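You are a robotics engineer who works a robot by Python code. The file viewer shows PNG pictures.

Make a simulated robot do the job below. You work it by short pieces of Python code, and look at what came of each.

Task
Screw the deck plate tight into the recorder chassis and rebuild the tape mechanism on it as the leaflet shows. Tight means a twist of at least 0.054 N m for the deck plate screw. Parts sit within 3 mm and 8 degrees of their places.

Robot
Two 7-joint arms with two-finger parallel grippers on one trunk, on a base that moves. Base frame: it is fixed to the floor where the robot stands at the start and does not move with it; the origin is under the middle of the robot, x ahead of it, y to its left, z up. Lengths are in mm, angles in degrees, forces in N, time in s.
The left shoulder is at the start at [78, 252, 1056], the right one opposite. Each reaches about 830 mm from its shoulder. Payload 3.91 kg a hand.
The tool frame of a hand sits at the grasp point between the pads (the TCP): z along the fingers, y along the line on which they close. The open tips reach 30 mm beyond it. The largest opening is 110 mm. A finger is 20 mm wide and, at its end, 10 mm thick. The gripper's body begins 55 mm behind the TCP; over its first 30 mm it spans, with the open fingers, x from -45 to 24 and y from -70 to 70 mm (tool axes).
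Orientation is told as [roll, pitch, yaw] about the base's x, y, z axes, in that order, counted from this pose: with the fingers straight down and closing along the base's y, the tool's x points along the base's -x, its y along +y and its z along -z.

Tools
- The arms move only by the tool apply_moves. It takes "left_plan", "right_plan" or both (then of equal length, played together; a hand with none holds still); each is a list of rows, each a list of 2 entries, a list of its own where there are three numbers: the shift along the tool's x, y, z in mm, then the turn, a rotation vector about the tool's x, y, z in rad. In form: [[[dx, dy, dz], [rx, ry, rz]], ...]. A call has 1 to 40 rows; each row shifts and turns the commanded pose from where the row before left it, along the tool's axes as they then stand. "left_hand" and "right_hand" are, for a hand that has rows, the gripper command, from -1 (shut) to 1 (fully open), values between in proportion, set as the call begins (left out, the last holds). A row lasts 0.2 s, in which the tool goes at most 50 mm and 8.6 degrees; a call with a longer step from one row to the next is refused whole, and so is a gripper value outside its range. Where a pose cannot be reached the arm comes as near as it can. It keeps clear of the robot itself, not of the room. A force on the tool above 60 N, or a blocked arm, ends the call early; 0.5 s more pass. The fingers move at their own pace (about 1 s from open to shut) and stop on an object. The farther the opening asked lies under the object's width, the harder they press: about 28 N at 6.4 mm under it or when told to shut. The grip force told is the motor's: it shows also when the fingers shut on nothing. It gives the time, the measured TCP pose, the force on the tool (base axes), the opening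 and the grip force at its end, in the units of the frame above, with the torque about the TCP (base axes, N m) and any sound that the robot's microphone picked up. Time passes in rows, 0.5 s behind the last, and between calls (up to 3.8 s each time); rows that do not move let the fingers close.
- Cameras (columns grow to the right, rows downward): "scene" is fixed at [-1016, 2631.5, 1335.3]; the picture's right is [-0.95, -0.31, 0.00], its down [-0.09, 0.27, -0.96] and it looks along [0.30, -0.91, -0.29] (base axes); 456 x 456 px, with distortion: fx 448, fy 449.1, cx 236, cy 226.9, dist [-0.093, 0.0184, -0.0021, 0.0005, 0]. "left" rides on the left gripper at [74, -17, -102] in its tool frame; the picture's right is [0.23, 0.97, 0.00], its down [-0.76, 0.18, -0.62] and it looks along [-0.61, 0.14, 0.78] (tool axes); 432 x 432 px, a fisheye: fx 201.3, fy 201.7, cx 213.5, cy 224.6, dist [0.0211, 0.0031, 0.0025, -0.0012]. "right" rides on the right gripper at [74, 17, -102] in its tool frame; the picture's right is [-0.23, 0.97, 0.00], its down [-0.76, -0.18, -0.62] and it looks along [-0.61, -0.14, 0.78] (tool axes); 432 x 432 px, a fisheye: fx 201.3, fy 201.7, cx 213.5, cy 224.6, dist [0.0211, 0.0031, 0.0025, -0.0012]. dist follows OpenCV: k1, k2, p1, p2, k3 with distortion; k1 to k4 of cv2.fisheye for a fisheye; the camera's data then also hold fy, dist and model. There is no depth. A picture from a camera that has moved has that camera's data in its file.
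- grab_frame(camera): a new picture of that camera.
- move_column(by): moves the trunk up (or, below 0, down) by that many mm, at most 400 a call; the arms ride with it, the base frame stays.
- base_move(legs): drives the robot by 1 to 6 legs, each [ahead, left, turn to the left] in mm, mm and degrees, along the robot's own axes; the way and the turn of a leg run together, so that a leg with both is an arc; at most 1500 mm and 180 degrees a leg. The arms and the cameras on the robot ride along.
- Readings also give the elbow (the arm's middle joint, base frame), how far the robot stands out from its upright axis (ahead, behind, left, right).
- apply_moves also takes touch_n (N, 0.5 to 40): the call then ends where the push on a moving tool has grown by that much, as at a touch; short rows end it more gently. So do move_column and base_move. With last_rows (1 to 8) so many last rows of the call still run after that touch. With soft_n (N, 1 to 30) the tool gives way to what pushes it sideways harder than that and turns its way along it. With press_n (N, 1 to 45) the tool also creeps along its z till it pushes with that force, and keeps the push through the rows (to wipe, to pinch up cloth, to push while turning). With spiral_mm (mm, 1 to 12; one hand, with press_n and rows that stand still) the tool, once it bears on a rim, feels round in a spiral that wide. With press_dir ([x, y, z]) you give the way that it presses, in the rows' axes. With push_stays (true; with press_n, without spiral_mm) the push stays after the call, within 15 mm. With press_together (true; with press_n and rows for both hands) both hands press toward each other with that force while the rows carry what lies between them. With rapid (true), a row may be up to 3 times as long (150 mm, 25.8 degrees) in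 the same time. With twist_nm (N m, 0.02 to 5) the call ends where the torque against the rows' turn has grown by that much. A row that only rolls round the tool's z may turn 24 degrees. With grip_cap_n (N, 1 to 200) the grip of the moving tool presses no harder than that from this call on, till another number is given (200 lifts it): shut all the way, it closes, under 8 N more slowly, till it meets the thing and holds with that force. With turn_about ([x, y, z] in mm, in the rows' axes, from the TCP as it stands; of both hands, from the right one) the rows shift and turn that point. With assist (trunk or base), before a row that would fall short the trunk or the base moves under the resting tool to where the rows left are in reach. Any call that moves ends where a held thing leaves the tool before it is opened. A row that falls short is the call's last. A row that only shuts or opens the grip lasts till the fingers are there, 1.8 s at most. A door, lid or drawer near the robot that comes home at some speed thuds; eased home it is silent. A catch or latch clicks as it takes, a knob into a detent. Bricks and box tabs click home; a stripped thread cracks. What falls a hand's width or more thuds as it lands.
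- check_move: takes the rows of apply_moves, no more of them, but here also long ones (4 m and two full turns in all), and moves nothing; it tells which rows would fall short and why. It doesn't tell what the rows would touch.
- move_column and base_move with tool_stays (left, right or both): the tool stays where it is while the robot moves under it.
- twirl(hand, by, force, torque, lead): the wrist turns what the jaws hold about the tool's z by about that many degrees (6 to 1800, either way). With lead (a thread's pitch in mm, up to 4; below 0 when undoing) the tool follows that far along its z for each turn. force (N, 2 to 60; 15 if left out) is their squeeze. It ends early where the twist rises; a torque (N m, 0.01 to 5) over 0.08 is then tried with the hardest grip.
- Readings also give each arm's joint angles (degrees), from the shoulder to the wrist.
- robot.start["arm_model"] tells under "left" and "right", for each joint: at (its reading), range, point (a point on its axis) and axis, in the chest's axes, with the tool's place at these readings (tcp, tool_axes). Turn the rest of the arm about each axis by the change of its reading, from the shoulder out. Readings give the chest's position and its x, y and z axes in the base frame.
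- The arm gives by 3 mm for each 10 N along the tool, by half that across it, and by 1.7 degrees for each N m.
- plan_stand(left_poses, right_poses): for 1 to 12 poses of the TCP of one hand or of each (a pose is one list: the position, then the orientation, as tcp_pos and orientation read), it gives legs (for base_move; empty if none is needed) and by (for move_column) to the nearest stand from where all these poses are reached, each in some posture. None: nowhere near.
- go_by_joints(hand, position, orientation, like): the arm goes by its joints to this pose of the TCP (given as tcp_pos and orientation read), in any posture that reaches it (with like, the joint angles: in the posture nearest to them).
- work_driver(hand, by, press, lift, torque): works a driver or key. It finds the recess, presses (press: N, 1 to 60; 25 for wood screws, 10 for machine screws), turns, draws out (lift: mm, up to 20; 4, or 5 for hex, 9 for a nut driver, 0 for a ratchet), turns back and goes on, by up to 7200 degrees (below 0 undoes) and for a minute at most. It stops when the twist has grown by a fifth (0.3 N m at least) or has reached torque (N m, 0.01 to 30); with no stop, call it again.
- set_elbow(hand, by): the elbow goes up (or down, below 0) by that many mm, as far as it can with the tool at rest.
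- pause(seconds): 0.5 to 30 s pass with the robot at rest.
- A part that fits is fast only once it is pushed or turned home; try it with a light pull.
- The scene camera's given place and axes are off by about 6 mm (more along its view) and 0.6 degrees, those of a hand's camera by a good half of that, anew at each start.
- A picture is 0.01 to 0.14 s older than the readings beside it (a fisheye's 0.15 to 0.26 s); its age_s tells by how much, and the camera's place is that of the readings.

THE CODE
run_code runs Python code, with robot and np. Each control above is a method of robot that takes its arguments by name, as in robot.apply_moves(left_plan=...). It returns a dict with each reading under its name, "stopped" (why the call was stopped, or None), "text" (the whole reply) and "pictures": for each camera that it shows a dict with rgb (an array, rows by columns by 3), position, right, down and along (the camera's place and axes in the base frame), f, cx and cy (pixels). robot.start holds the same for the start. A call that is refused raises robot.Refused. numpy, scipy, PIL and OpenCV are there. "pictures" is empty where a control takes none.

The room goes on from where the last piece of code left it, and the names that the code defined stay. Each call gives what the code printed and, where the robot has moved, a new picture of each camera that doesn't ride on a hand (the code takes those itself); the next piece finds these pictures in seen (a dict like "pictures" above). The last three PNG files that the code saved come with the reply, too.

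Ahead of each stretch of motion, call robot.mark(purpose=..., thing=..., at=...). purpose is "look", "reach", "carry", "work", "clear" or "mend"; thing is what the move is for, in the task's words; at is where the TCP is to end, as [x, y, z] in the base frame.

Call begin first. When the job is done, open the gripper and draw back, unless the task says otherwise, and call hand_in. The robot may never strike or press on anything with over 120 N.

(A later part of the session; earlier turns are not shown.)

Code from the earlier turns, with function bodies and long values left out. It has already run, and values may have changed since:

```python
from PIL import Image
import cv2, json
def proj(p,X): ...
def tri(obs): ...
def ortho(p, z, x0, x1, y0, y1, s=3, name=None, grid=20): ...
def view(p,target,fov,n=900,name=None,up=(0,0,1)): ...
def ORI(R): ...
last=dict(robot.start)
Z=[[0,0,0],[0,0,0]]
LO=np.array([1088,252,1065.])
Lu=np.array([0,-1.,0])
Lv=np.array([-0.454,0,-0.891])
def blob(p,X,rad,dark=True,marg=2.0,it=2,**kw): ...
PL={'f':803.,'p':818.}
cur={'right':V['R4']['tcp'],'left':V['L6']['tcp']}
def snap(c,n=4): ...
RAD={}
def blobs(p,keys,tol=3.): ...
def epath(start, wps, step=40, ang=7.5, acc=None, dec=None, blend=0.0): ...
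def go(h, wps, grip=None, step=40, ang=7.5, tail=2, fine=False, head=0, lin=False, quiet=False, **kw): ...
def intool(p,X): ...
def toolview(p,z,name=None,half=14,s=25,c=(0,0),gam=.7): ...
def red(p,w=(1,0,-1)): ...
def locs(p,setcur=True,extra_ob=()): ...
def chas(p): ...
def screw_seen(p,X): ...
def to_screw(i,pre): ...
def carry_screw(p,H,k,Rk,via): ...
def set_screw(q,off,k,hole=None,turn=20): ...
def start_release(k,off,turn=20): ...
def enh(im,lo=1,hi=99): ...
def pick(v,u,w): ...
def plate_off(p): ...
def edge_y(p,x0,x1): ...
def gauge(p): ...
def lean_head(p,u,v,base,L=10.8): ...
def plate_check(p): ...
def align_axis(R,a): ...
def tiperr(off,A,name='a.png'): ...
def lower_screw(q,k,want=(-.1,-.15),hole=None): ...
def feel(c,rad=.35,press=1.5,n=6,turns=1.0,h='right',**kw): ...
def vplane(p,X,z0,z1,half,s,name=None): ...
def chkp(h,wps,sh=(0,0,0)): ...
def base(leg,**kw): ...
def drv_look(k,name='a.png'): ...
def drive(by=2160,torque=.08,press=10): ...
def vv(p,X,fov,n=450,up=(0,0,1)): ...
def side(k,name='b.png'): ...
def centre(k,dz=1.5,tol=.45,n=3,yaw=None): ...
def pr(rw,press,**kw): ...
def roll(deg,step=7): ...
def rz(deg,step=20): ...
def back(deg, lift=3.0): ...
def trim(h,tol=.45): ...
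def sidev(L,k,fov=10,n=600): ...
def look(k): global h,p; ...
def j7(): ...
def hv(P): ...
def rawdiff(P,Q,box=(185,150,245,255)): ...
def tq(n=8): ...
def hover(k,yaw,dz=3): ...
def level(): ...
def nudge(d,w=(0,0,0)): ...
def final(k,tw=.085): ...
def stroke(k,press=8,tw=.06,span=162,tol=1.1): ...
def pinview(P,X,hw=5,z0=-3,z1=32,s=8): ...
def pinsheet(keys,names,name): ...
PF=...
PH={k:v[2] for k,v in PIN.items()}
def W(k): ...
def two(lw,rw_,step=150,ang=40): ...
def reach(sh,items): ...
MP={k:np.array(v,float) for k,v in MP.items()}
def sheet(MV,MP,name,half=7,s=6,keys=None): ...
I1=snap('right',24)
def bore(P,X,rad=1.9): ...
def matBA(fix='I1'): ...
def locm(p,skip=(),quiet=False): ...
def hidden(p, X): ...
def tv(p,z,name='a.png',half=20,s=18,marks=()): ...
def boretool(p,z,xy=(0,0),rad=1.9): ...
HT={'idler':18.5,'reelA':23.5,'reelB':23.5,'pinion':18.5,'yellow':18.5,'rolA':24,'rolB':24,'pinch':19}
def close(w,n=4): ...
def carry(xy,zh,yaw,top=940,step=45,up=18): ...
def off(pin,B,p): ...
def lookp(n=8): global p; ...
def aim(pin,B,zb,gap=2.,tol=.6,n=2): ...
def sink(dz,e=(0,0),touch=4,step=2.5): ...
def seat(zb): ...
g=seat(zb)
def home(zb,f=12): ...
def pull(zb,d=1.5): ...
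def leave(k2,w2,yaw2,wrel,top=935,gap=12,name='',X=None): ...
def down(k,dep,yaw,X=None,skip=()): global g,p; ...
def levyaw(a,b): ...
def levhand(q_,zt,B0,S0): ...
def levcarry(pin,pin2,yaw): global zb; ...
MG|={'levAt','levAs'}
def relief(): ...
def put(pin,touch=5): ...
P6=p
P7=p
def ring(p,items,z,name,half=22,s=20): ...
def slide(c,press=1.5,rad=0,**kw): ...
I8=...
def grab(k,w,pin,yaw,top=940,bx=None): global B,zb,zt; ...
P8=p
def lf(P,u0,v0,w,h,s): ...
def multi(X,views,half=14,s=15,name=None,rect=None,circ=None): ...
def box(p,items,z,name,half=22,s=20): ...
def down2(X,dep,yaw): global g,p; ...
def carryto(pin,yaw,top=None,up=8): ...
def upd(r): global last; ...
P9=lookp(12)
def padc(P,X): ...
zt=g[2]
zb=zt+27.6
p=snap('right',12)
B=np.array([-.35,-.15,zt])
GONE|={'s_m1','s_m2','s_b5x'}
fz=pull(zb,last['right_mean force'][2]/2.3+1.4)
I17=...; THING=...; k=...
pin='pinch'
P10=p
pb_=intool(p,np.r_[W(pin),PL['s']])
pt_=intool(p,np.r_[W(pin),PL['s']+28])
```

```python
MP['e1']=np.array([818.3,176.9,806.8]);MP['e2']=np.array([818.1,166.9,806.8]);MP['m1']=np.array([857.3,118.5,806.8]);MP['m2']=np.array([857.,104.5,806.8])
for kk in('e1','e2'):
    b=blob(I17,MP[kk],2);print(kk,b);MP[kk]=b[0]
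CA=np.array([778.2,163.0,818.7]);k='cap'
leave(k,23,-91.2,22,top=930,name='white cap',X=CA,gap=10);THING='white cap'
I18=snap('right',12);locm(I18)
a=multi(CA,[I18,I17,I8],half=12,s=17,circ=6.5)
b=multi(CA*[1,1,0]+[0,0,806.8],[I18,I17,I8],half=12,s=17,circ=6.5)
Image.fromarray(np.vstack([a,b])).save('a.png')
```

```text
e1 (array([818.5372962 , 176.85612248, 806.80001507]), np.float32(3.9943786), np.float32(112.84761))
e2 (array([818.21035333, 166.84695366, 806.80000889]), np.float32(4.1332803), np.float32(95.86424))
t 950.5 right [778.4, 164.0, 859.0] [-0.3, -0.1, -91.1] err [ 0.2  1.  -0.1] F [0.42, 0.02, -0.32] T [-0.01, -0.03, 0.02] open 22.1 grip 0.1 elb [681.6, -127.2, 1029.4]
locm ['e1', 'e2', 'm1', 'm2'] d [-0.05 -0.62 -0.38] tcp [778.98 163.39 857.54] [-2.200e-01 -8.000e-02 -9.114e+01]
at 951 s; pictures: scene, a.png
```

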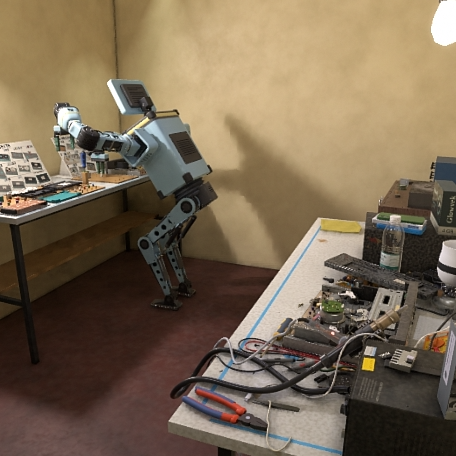

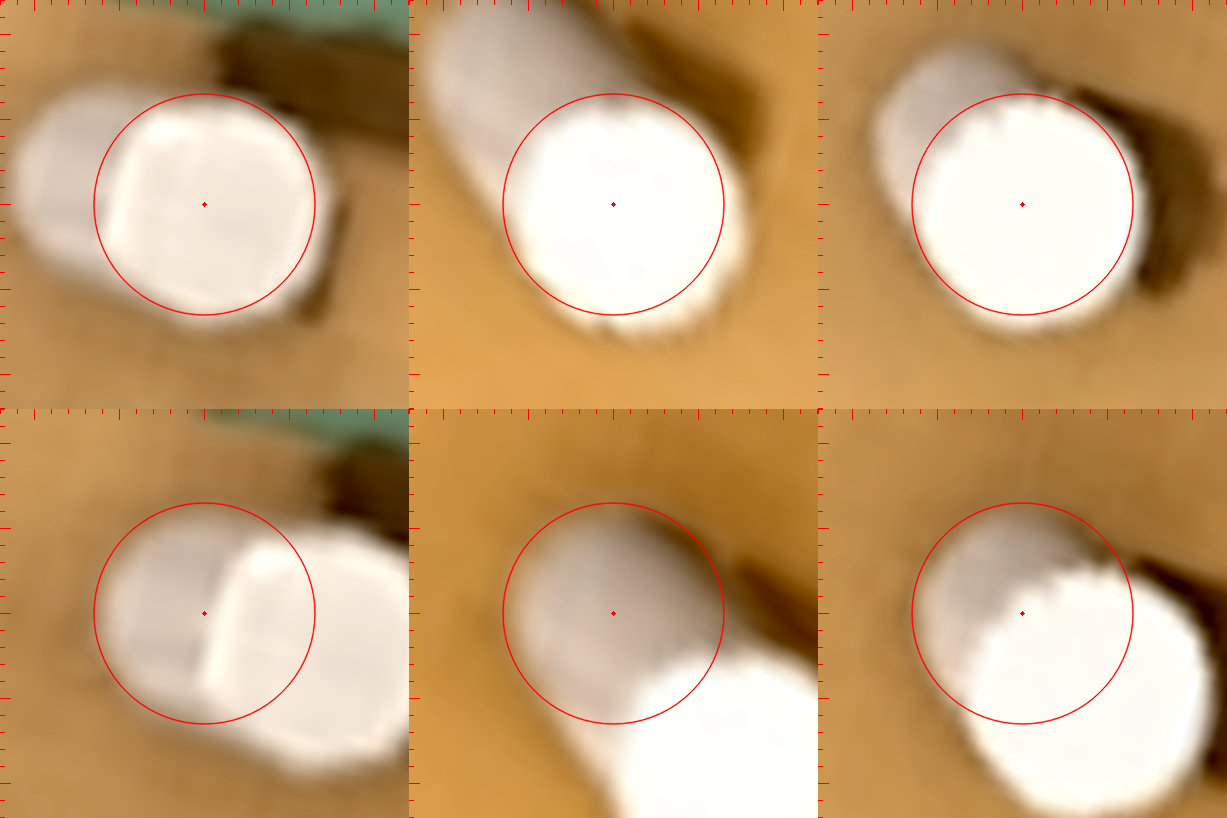

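```python
CA=np.array([777.9,162.55,819.3])
down2(CA,9.3,-91.2)
box(p,[(g[0],g[1],g[2],6.4),(g[0],g[1],g[2]+12.5,6.1)],g[2]+6,'a.png',half=20,s=22);I19=p
```

```text
locm ['e1', 'e2', 'm1'] d [-0.56  0.32 -0.27] tcp [777.83 162.54 840.8 ] [ 2.900e-01  3.000e-02 -9.109e+01]
  at grip [-0.   -0.04 21.5 ] F [-0.17, -0.07, 0.07]
at 952 s; pictures: scene, a.png
```

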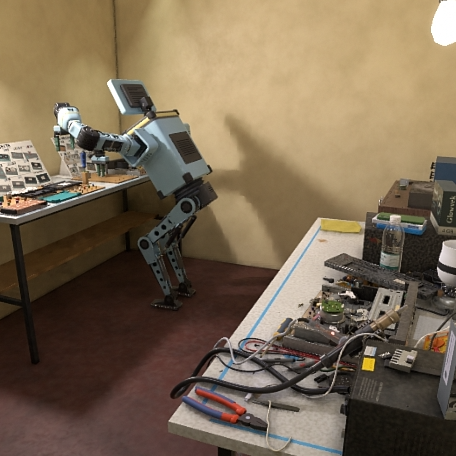

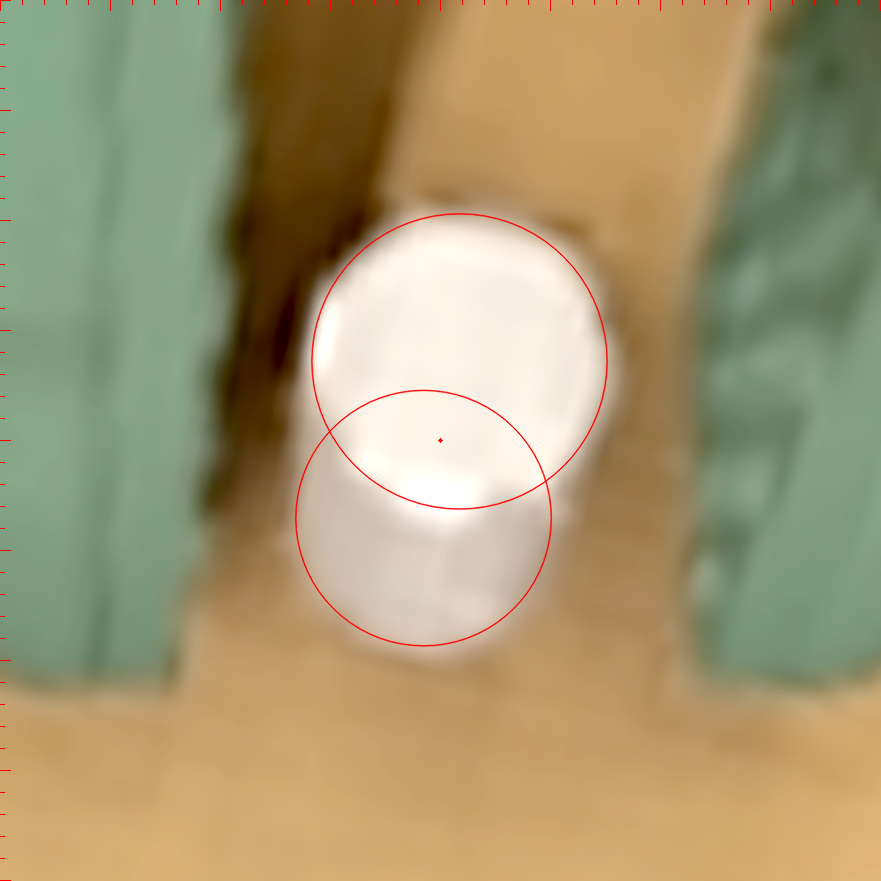

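```python
zt=g[2];close(13);zb=zt+12.5;B=np.array([.1,-.15,zt]);pin='pinch'
carryto(pin,-91.2,top=zb+900,up=16);print(off(pin,B,p),ORI(p['tcp'][1]))
pt_=intool(p,np.r_[W(pin),PL['s']+28]);pr_=intool(p,np.r_[W(pin),PL['s']+18.2])
box(p,[(B[0],B[1],zt,6.6),(B[0],B[1],zb,6.4),(*pt_,1.),(*pr_,7.5)],zt+12,'b.png',half=22,s=20)
```

```text
closed 12.3 22.1 [0.27, 0.01, 0.06]
t 956.7 right [680.2, -225.8, 895.9] [0.1, 0.0, -91.1] err [-1.8 -0.4 -1.6] F [-0.03, -0.19, 0.15] T [0.01, 0.01, 0.0] open 12.3 grip 21.6 elb [437.8, -413.2, 1049.1]
(array([0.09157134, 0.86293967]), np.float64(37.56337702782949)) [ 1.03473690e-01 -1.07643750e-02 -9.10783485e+01]
at 957 s; pictures: scene, a.png, b.png
```

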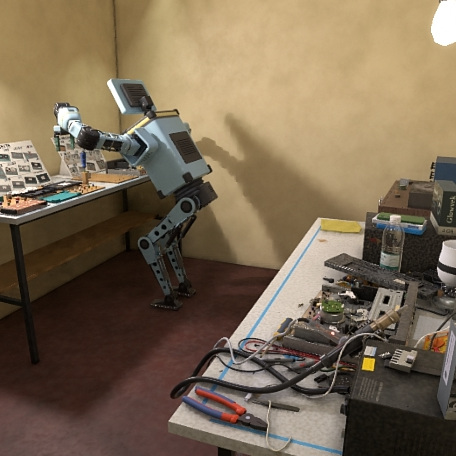

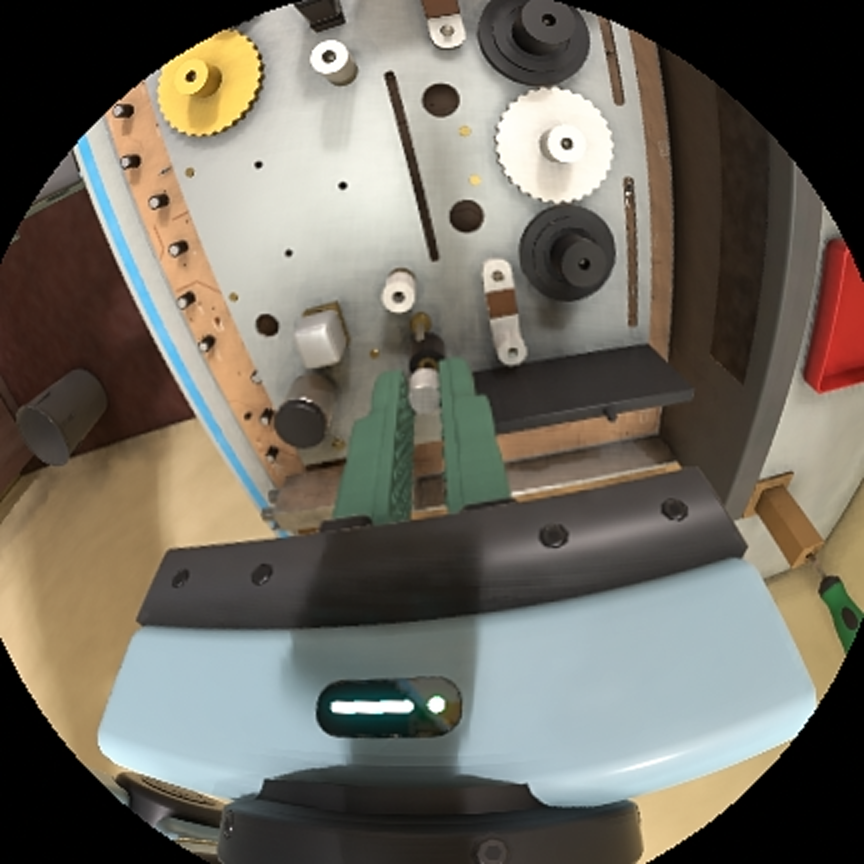

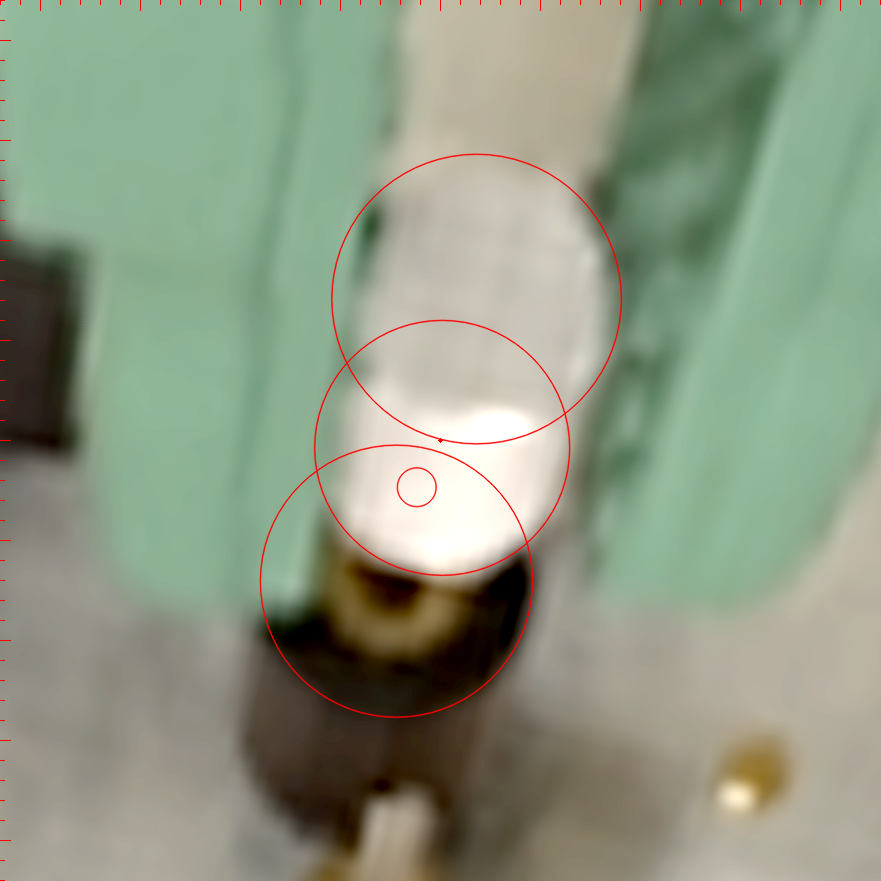

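```python
B=np.array([.25,-.2,zt])
e,gap=aim(pin,B,zb,tol=.55)
sink(gap+10,e,touch=3,step=1.5);gg=seat(zb);print(off(pin,B,p))
pt_=intool(p,np.r_[W(pin),PL['s']+28]);pr_=intool(p,np.r_[W(pin),PL['s']+18.2])
box(p,[(B[0],B[1],zt,6.6),(B[0],B[1],zb,6.4),(*pt_,1.),(*pr_,7.5)],zt+12,'b.png',half=22,s=20)
```

```text
off [-0.06  0.91] gap 3.6 n 10
  off [-0.34  0.1 ] gap 1.9 n 9
t 959.9 stopped: stopped in row 9 (right hand): the force on the tool changed by as much as was asked; the commanded pose now lies on the row's line, as far along as the tool got
  right [681.0, -225.8, 885.8] [0.1, 0.1, -91.2] F [-0.2, 1.5, 0.6] T [0.01, 0.0, 0.02] open 12.3 grip 21.8
  bottom above plate 19.92 F [-0.24, 0.62, 0.68]
(array([-0.30672822,  0.81278016]), np.float64(25.940787623431877))
at 960 s; pictures: scene, b.png
```

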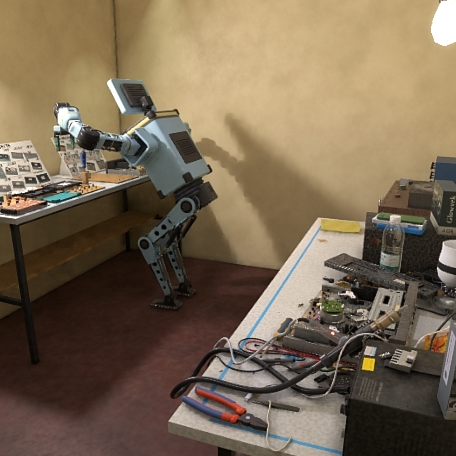

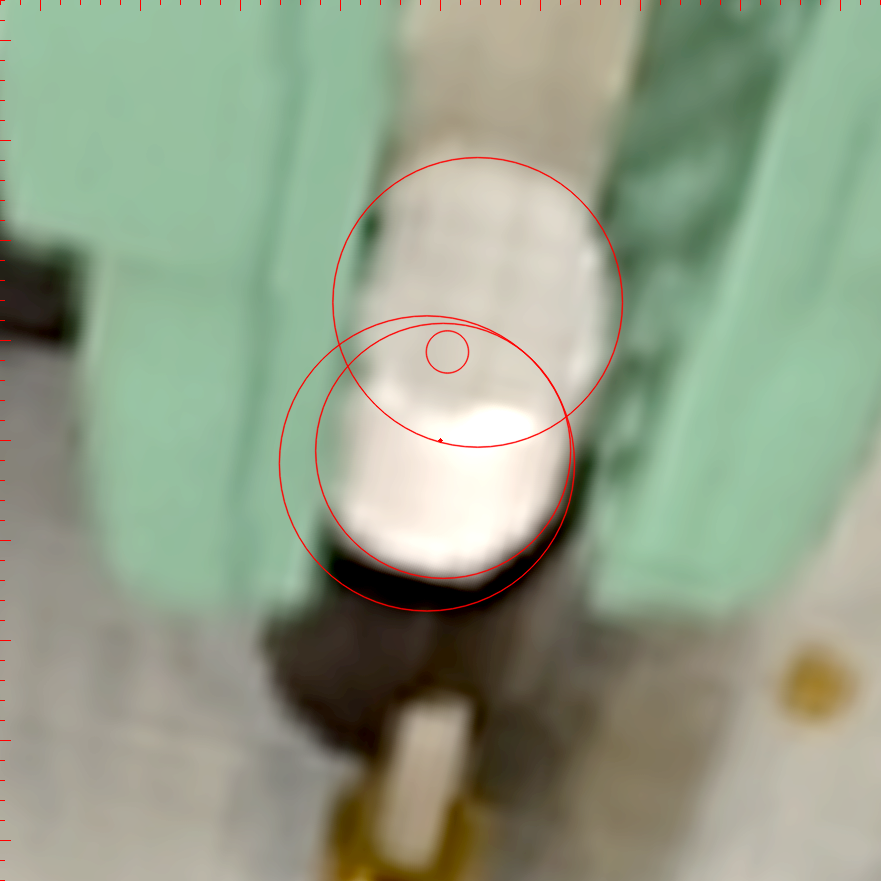

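```python
robot.mark(purpose='work',thing=THING,at=list(cur['right'][0]-[0,0,1.5]))
gg=home(zb,13)
box(p,[(B[0],B[1],zt,6.6),(B[0],B[1],zb,6.4)],zt+12,'b.png',half=22,s=20)
fz=pull(zb,last['right_mean force'][2]/2.3+1.3)
```

```text
>>> heard: snap
t 961.5 stopped: None
  right [681.7, -223.7, 885.1] [0.2, 0.0, -91.1] F [-0.9, 1.3, 13.2] T [0.05, 0.04, 0.03] open 12.3 grip 21.6
  mean [-0.9, 0.09, 10.17] j7 -45.2
   ['heard: snap']
  bottom above plate 18.21 F [-1.62, 0.4, 13.54]
  pull F [-0.16, 2.64, -2.42]
  bottom above plate 18.10
at 963 s; pictures: scene, b.png
```

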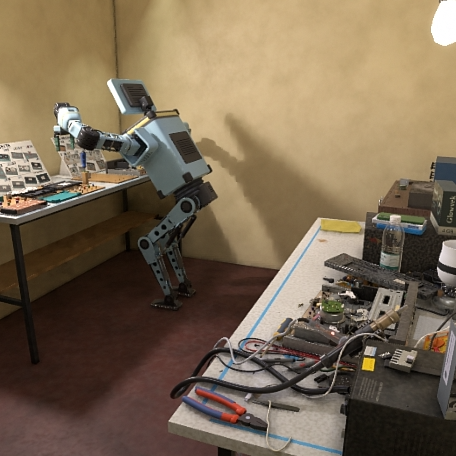

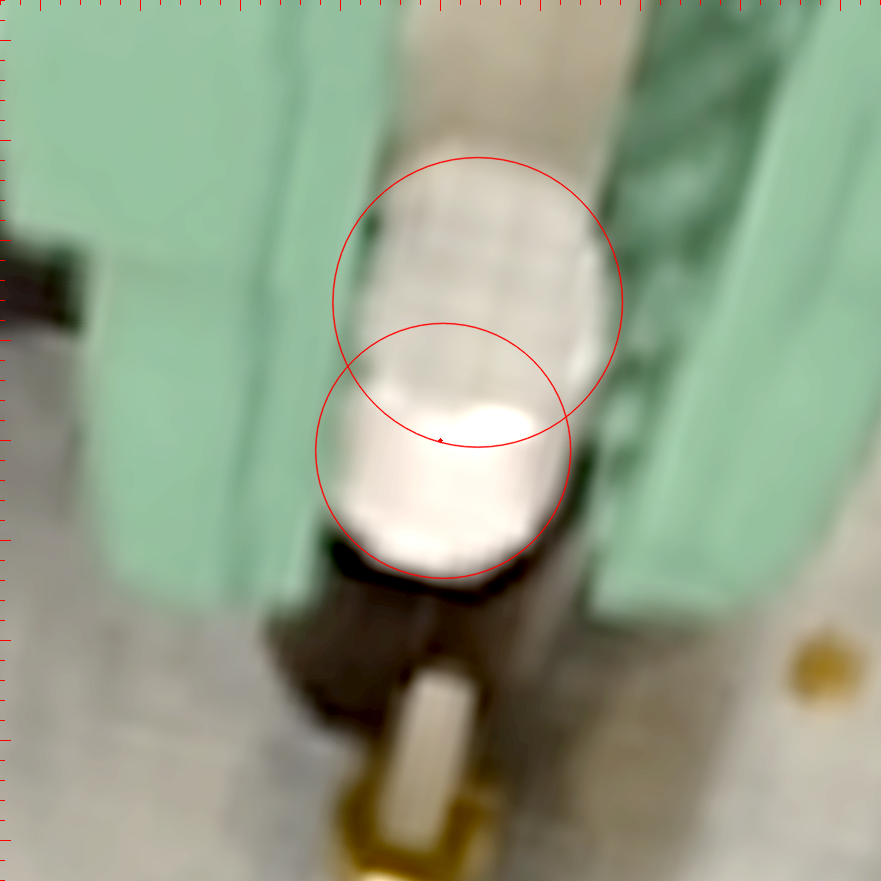

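```python
P11=p
DV=[I17,I1,I18,I19]
a=multi([848,236,860],DV[:2],half=40,s=8);b=multi([848,236,860],DV[2:],half=40,s=8)
Image.fromarray(np.vstack([a,b])).save('a.png')
PV={'P6':P6,'P7':P7,'P8':P8,'P9':P9,'P10':P10,'P11':P11}
for kk,hh in(('reelL',23.3),('idler',18.2),('reelR',23.3),('pinion',18.3),('yellow',18.4),('rolL',24),('rolR',24)):
    X=np.r_[W(kk),PL['s']+hh];ob=[]
    for nm,P in PV.items():
        if np.linalg.norm(proj(P,X[None])[0]-[213,224])>205 or hidden(P,X):continue
        rr={'reel':8.8,'idle':6.8,'pini':5.7,'yell':6.8,'rolL':6.1,'rolR':6.1}[kk[:4]]
        b=blob(P,X,1.9,marg=1.6,it=3)
        if b is not None and np.linalg.norm(b[0]-X)<1.6 and 3<b[1]<5.2:ob.append((P,*proj(P,b[0][None])[0]))
    if len(ob)>1:X2,res=tri(ob);print(kk,(X2-X).round(2),res)
Image.fromarray(enh(view(I17,[1000,205,835],36,1000)['rgb'])).save('b.png')
```

```text
reelL [ 0.51 -0.49 -1.24] [0.39, 0.39]
idler [-0.06 -0.57 -1.  ] [0.27, 0.14, 0.07, 0.42]
reelR [-0.12 -0.71 -1.01] [0.24, 0.28, 0.12, 0.46]
yellow [-0.71 -0.05 -1.05] [0.72, 0.23, 0.27, 0.32]
rolR [ 0.48  0.31 -0.22] [0.05, 0.11, 0.09]
at 963 s; pictures: a.png, b.png
```

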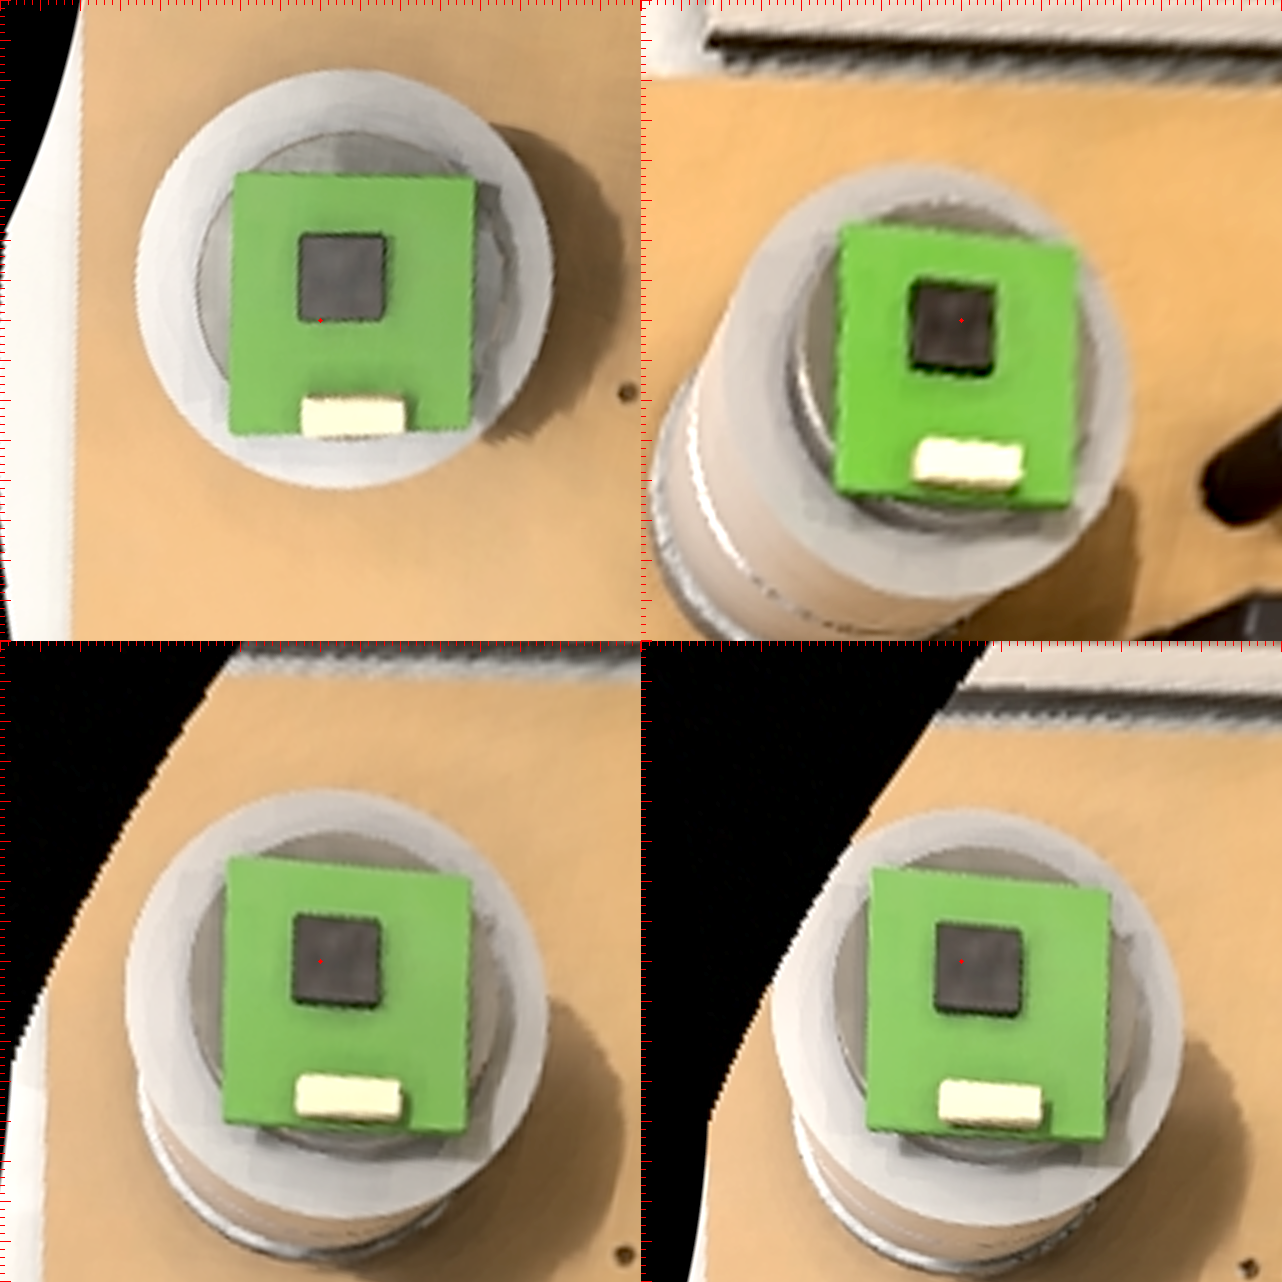

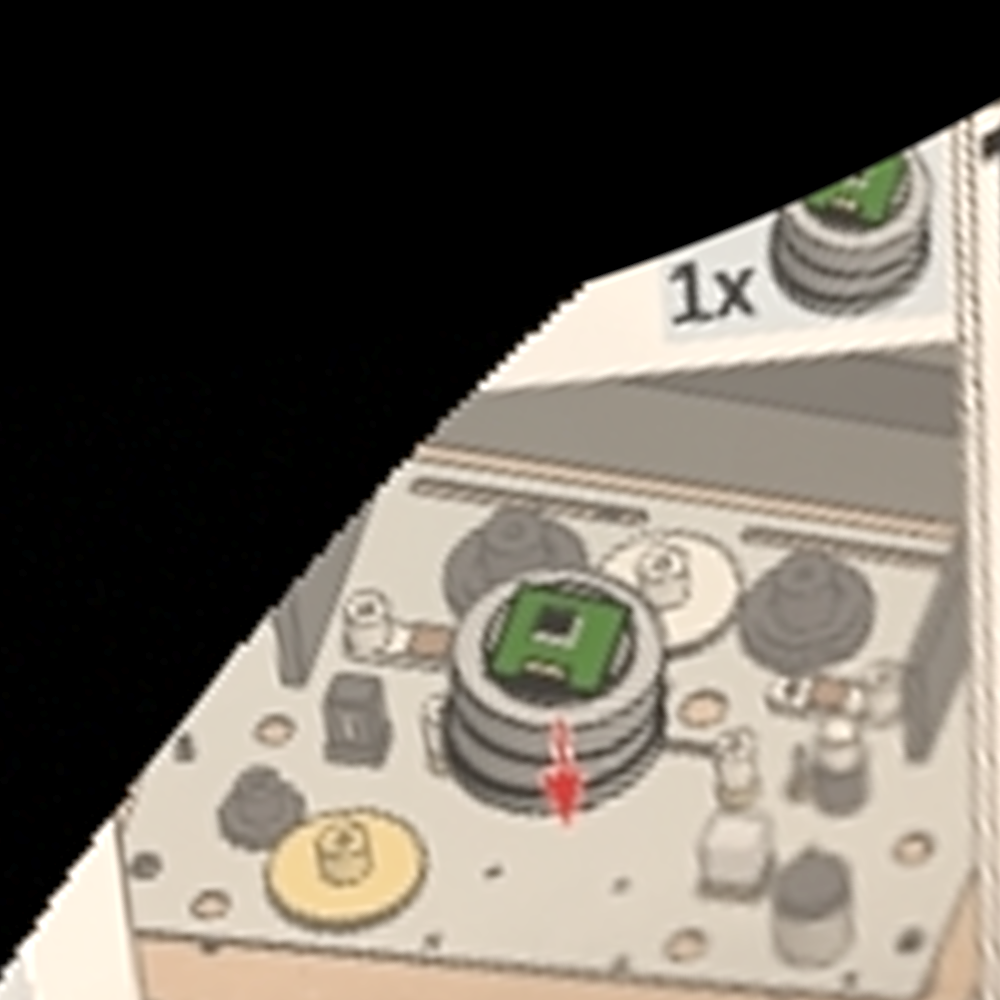

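```python
print(MP, MG, GONE, RAD.keys(), PF, PH)
Image.fromarray(cv2.resize(I17['rgb'],None,fx=2.4,fy=2.4,interpolation=cv2.INTER_CUBIC)).save('a.png')
Image.fromarray(cv2.resize(I18['rgb'],None,fx=2.4,fy=2.4,interpolation=cv2.INTER_CUBIC)).save('b.png')
Image.fromarray(cv2.resize(I19['rgb'],None,fx=2.4,fy=2.4,interpolation=cv2.INTER_CUBIC)).save('c.png')
```

```text
{'idler': array([757.09881685, 216.13355286, 824.86589477]), 'reelA': array([766.34096217, 121.7896925 , 829.99672479]), 'reelB': array([635.99134791, 215.6406848 , 830.16072902]), 'pinion': array([690.12577621, 209.62893178, 825.05499488]), 'yellow': array([686.9862421 , 104.39213152, 825.30118142]), 'rolA': array([807.69588131, 125.89668731, 830.59714962]), 'rolB': array([620.14696749, 147.47289183, 831.06070922]), 'pinch': array([853.78026014, 158.47731728, 825.7599598 ]), 'levAt': array([636.03819446, 264.27672356, 823.97915832]), 'levAs': array([665.84393089, 262.7016772 , 812.33186108]), 'levBt': array([589.71463144, 215.63214436, 824.08858429]), 'levBs': array([592.53078829, 245.38000845, 811.63777206]), 'h1': array([599., 267., 805.]), 'h2': array([598., 222., 805.]), 'h3': array([597., 177., 805.]), 'hc': array([565., 288., 805.]), 'e1': array([818.5372962 , 176.85612248, 806.80001507]), 'e2': array([818.21035333, 166.84695366, 806.80000889]), 'm1': array([857.3, 118.5, 806.8]), 'm2': array([857. , 104.5, 806.8])} {'levBt', 'pinion', 'rolA', 'pinch', 'levAt', 'levBs', 'reelB', 'reelA', 'rolB', 'idler', 'yellow', 'levAs'} {'s_e2', 's_m2', 's_sFL', 's_sFR', 's_a2', 's_b5x', 's_m1', 's_sRR', 's_e1', 's_sRL', 's_a1'} dict_keys(['s_sFL', 's_sRL', 's_sFR', 's_b1', 's_b2', 's_b3', 's_b4', 's_b5', 's_b6', 's_e1', 's_e2', 's_d1', 's_d2', 's_d3', 's_a1', 's_a2', 's_m1', 's_m2', 's_sRR', 'k0', 'k1', 'k2', 'k3'])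 {'reelL': (59.9, 45.1), 'idler': (59.9, 0.1), 'reelR': (59.9, -44.9), 'levLo': (29.1, 80.05), 'levLi': (29.1, 50.05), 'levRi': (29.1, -49.95), 'levRo': (29.1, -79.95), 'rolL': (-11.1, 45.05), 'rolR': (-11.1, -44.95), 'caps': (-7.1, -64.1), 'pinch': (-7.1, -78.05), 'pinion': (-42.3, 92.05), 'yellow': (-60.9, 62.05), 'erase': (-11.05, 72.05), 'audio': (-47, -56.15), 'motor': (-67.05, -88.15), 'drum': (-43, 0)} {'reelL': 18.5, 'idler': 15.5, 'reelR': 18.5, 'levLo': 14, 'levLi': 7.5, 'levRi': 7.5, 'levRo': 14, 'rolL': 20.5, 'rolR': 20.5, 'caps': 21, 'pinch': 28, 'pinion': 15, 'yellow': 15, 'erase': 6, 'audio': 6, 'motor': 6}
at 963 s; pictures: a.png, b.png, c.png
```

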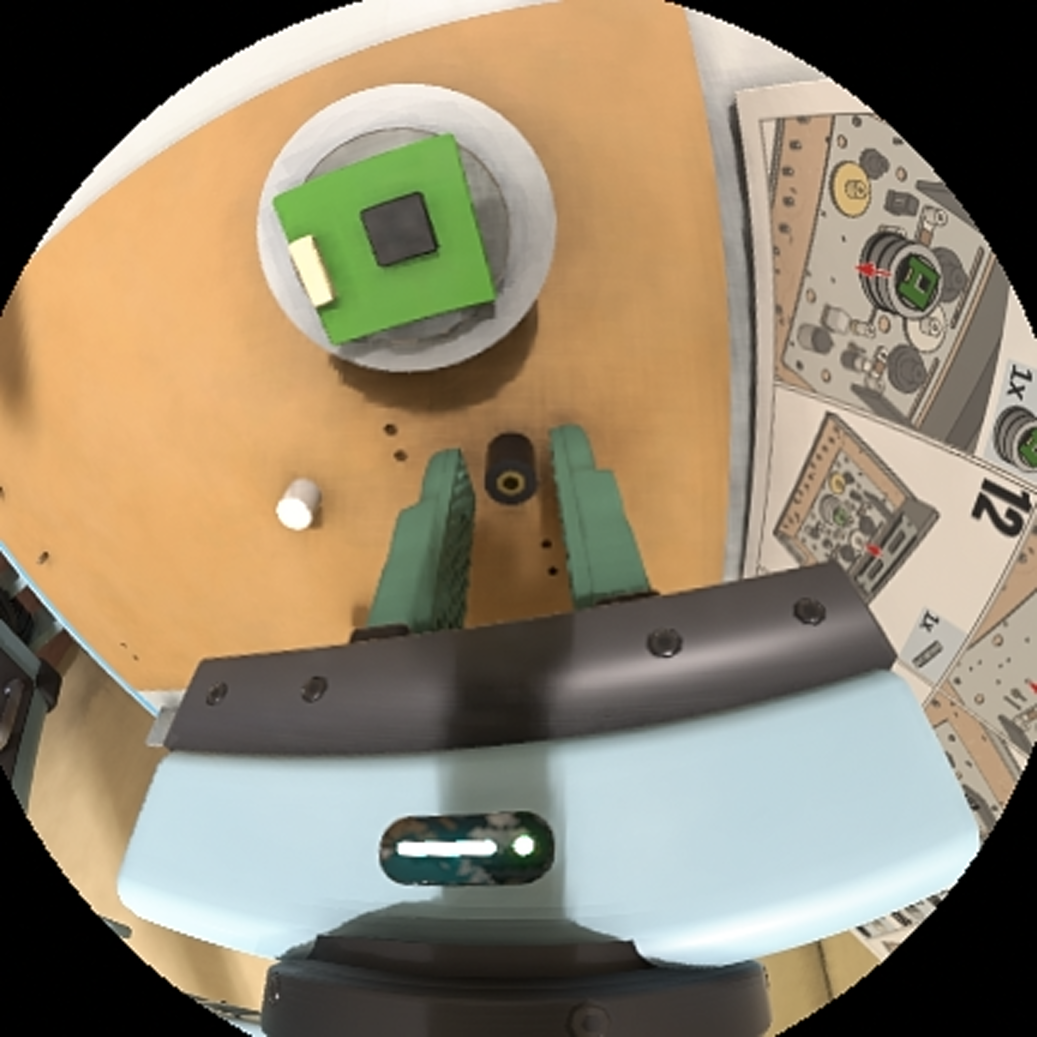

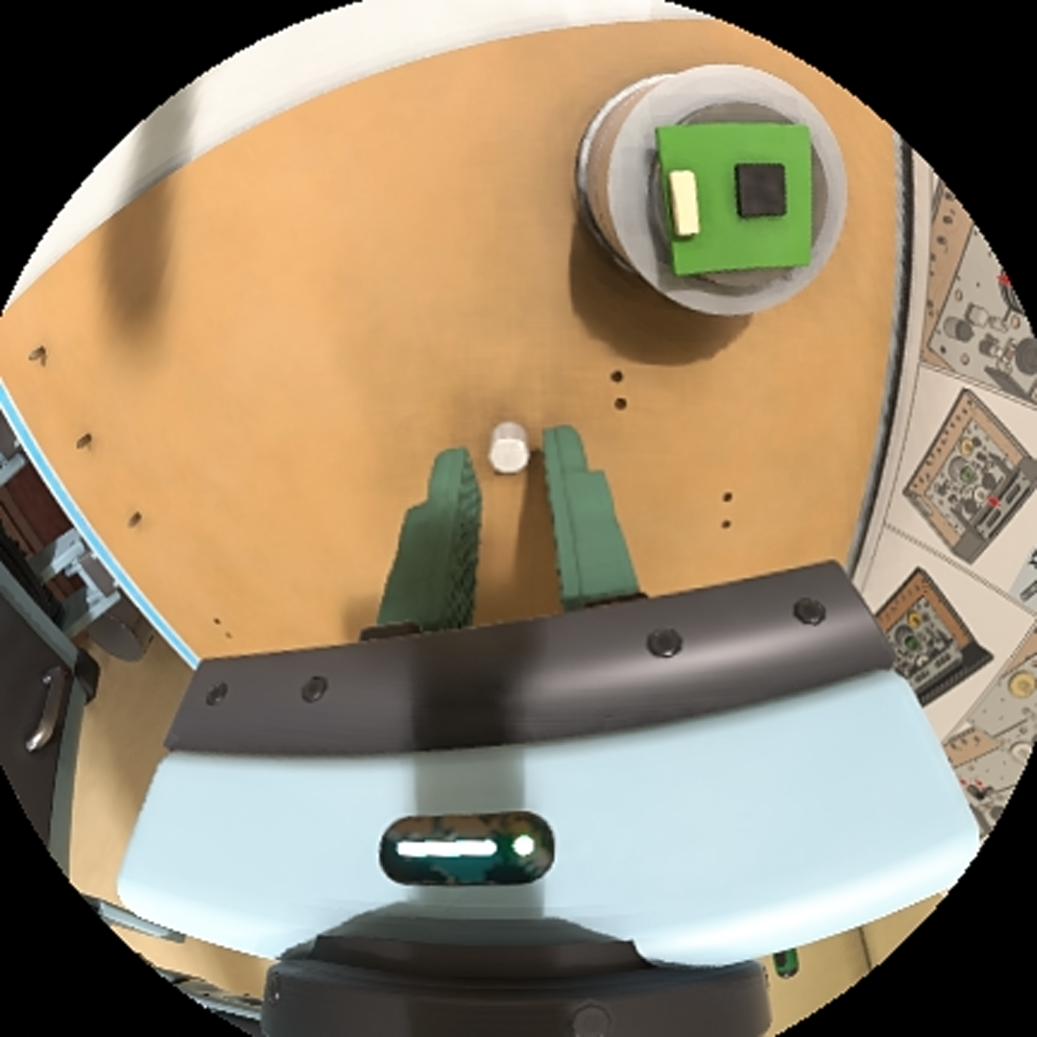

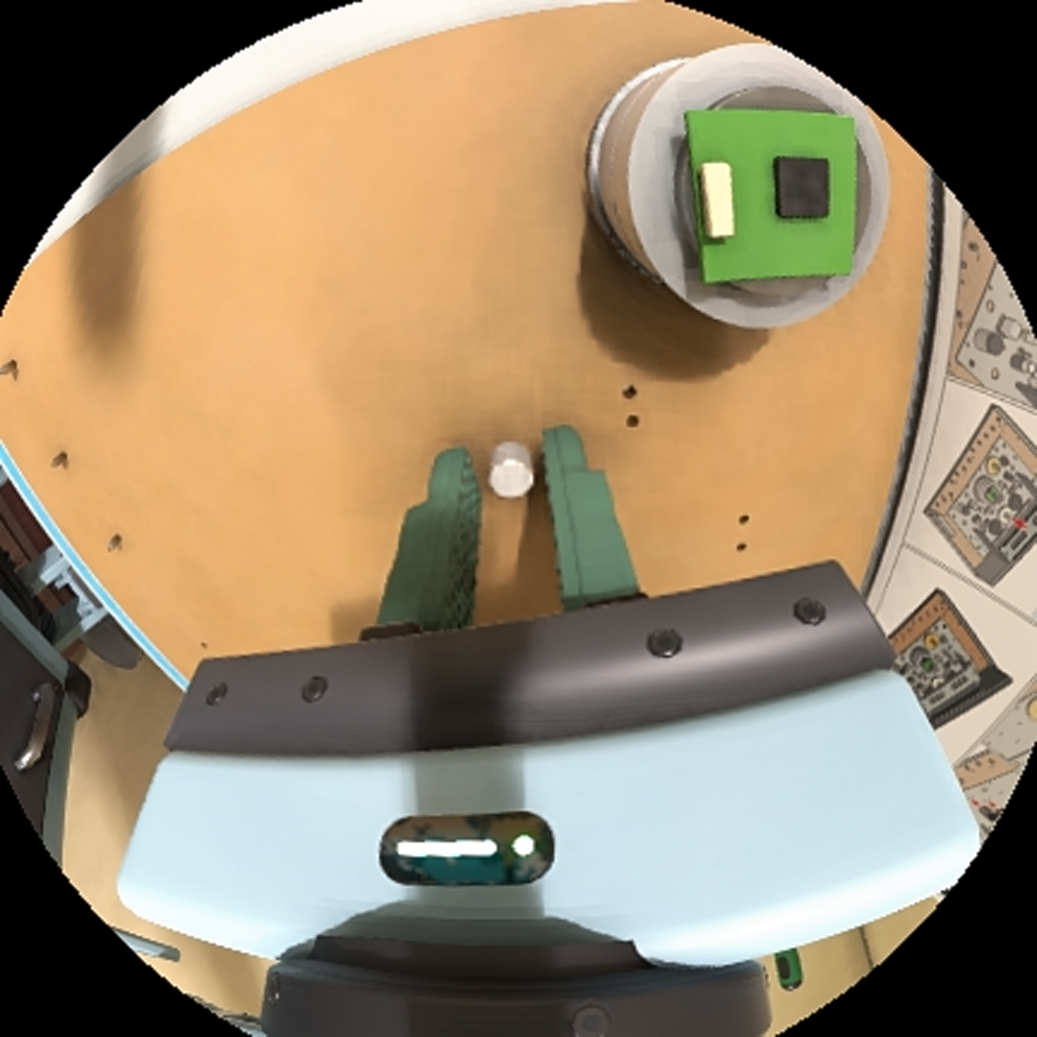

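```python
print(LO,Lu,Lv)
im=ortho(I17,807,900,1060,20,260,s=4);Image.fromarray(enh(im)).save('a.png')
p=snap('right',8)
Image.fromarray(cv2.resize(p['rgb'],None,fx=2.4,fy=2.4,interpolation=cv2.INTER_CUBIC)).save('b.png')
s=snap('scene',4);Image.fromarray(cv2.resize(s['rgb'],None,fx=2,fy=2,interpolation=cv2.INTER_CUBIC)).save('c.png')
```

```text
[1088.  252. 1065.] [ 0. -1.  0.] [-0.454  0.    -0.891]
at 963 s; pictures: a.png, b.png, c.png
```

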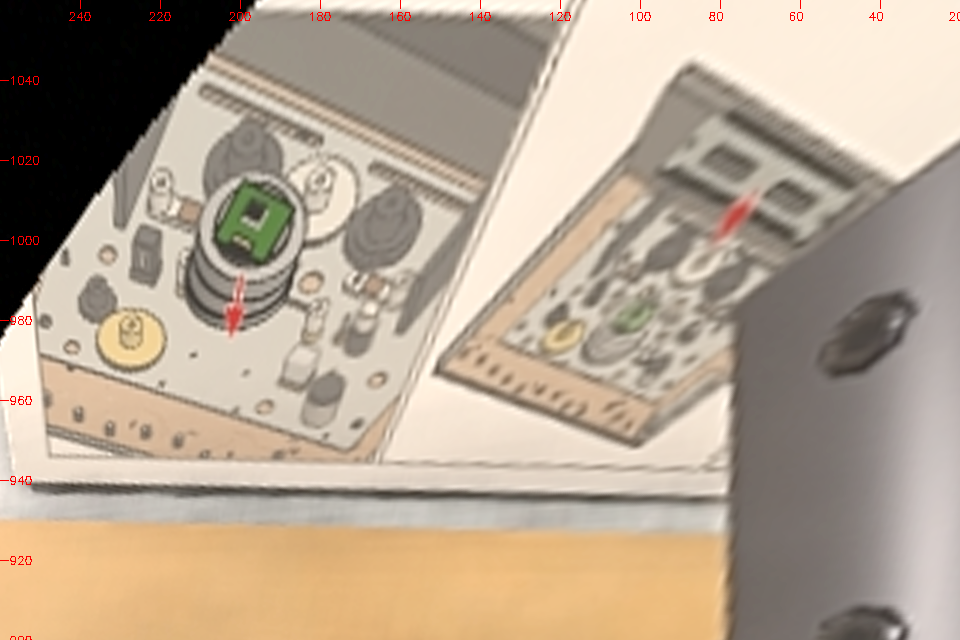

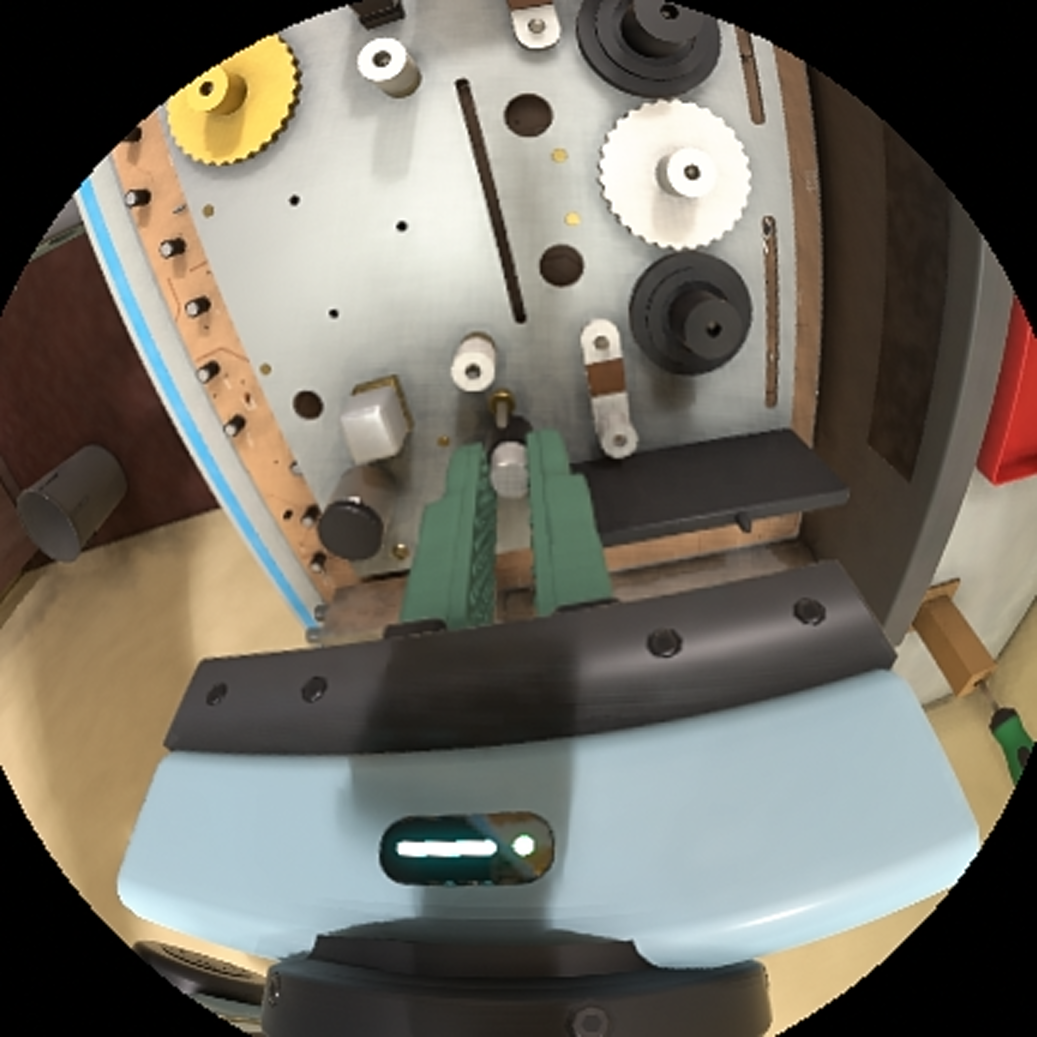

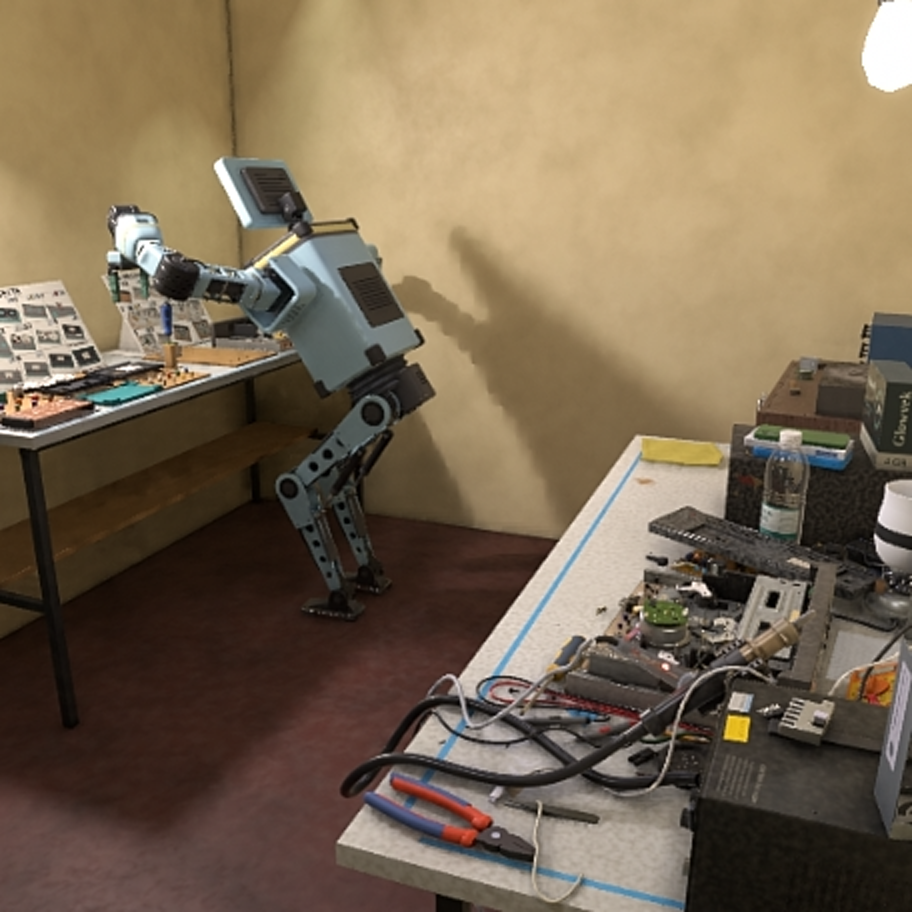

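```python
r=leave(None,86,-91.2,20,top=945,gap=14,name='head drum',X=[849,234.5,850])
THING='head drum'
p=snap('right',12);locm(p);I20=p
Image.fromarray(cv2.resize(p['rgb'],None,fx=2.4,fy=2.4,interpolation=cv2.INTER_CUBIC)).save('a.png')
v=view(p,[849,234,832],50,name='b.png')
```

```text
t 968.7 right [849.1, 232.6, 894.9] [0.1, 0.2, -91.2] err [ 0.1 -1.9  0.5] F [0.36, 0.04, -0.31] T [0.03, 0.01, 0.0] open 85.8 grip 0.0 elb [677.8, -22.1, 1058.8]
locm ['e1', 'e2'] d [-0.04 -0.25  0.11] tcp [850.03 232.39 895.27] [  0.12   0.26 -91.08]
at 969 s; pictures: scene, a.png, b.png
```

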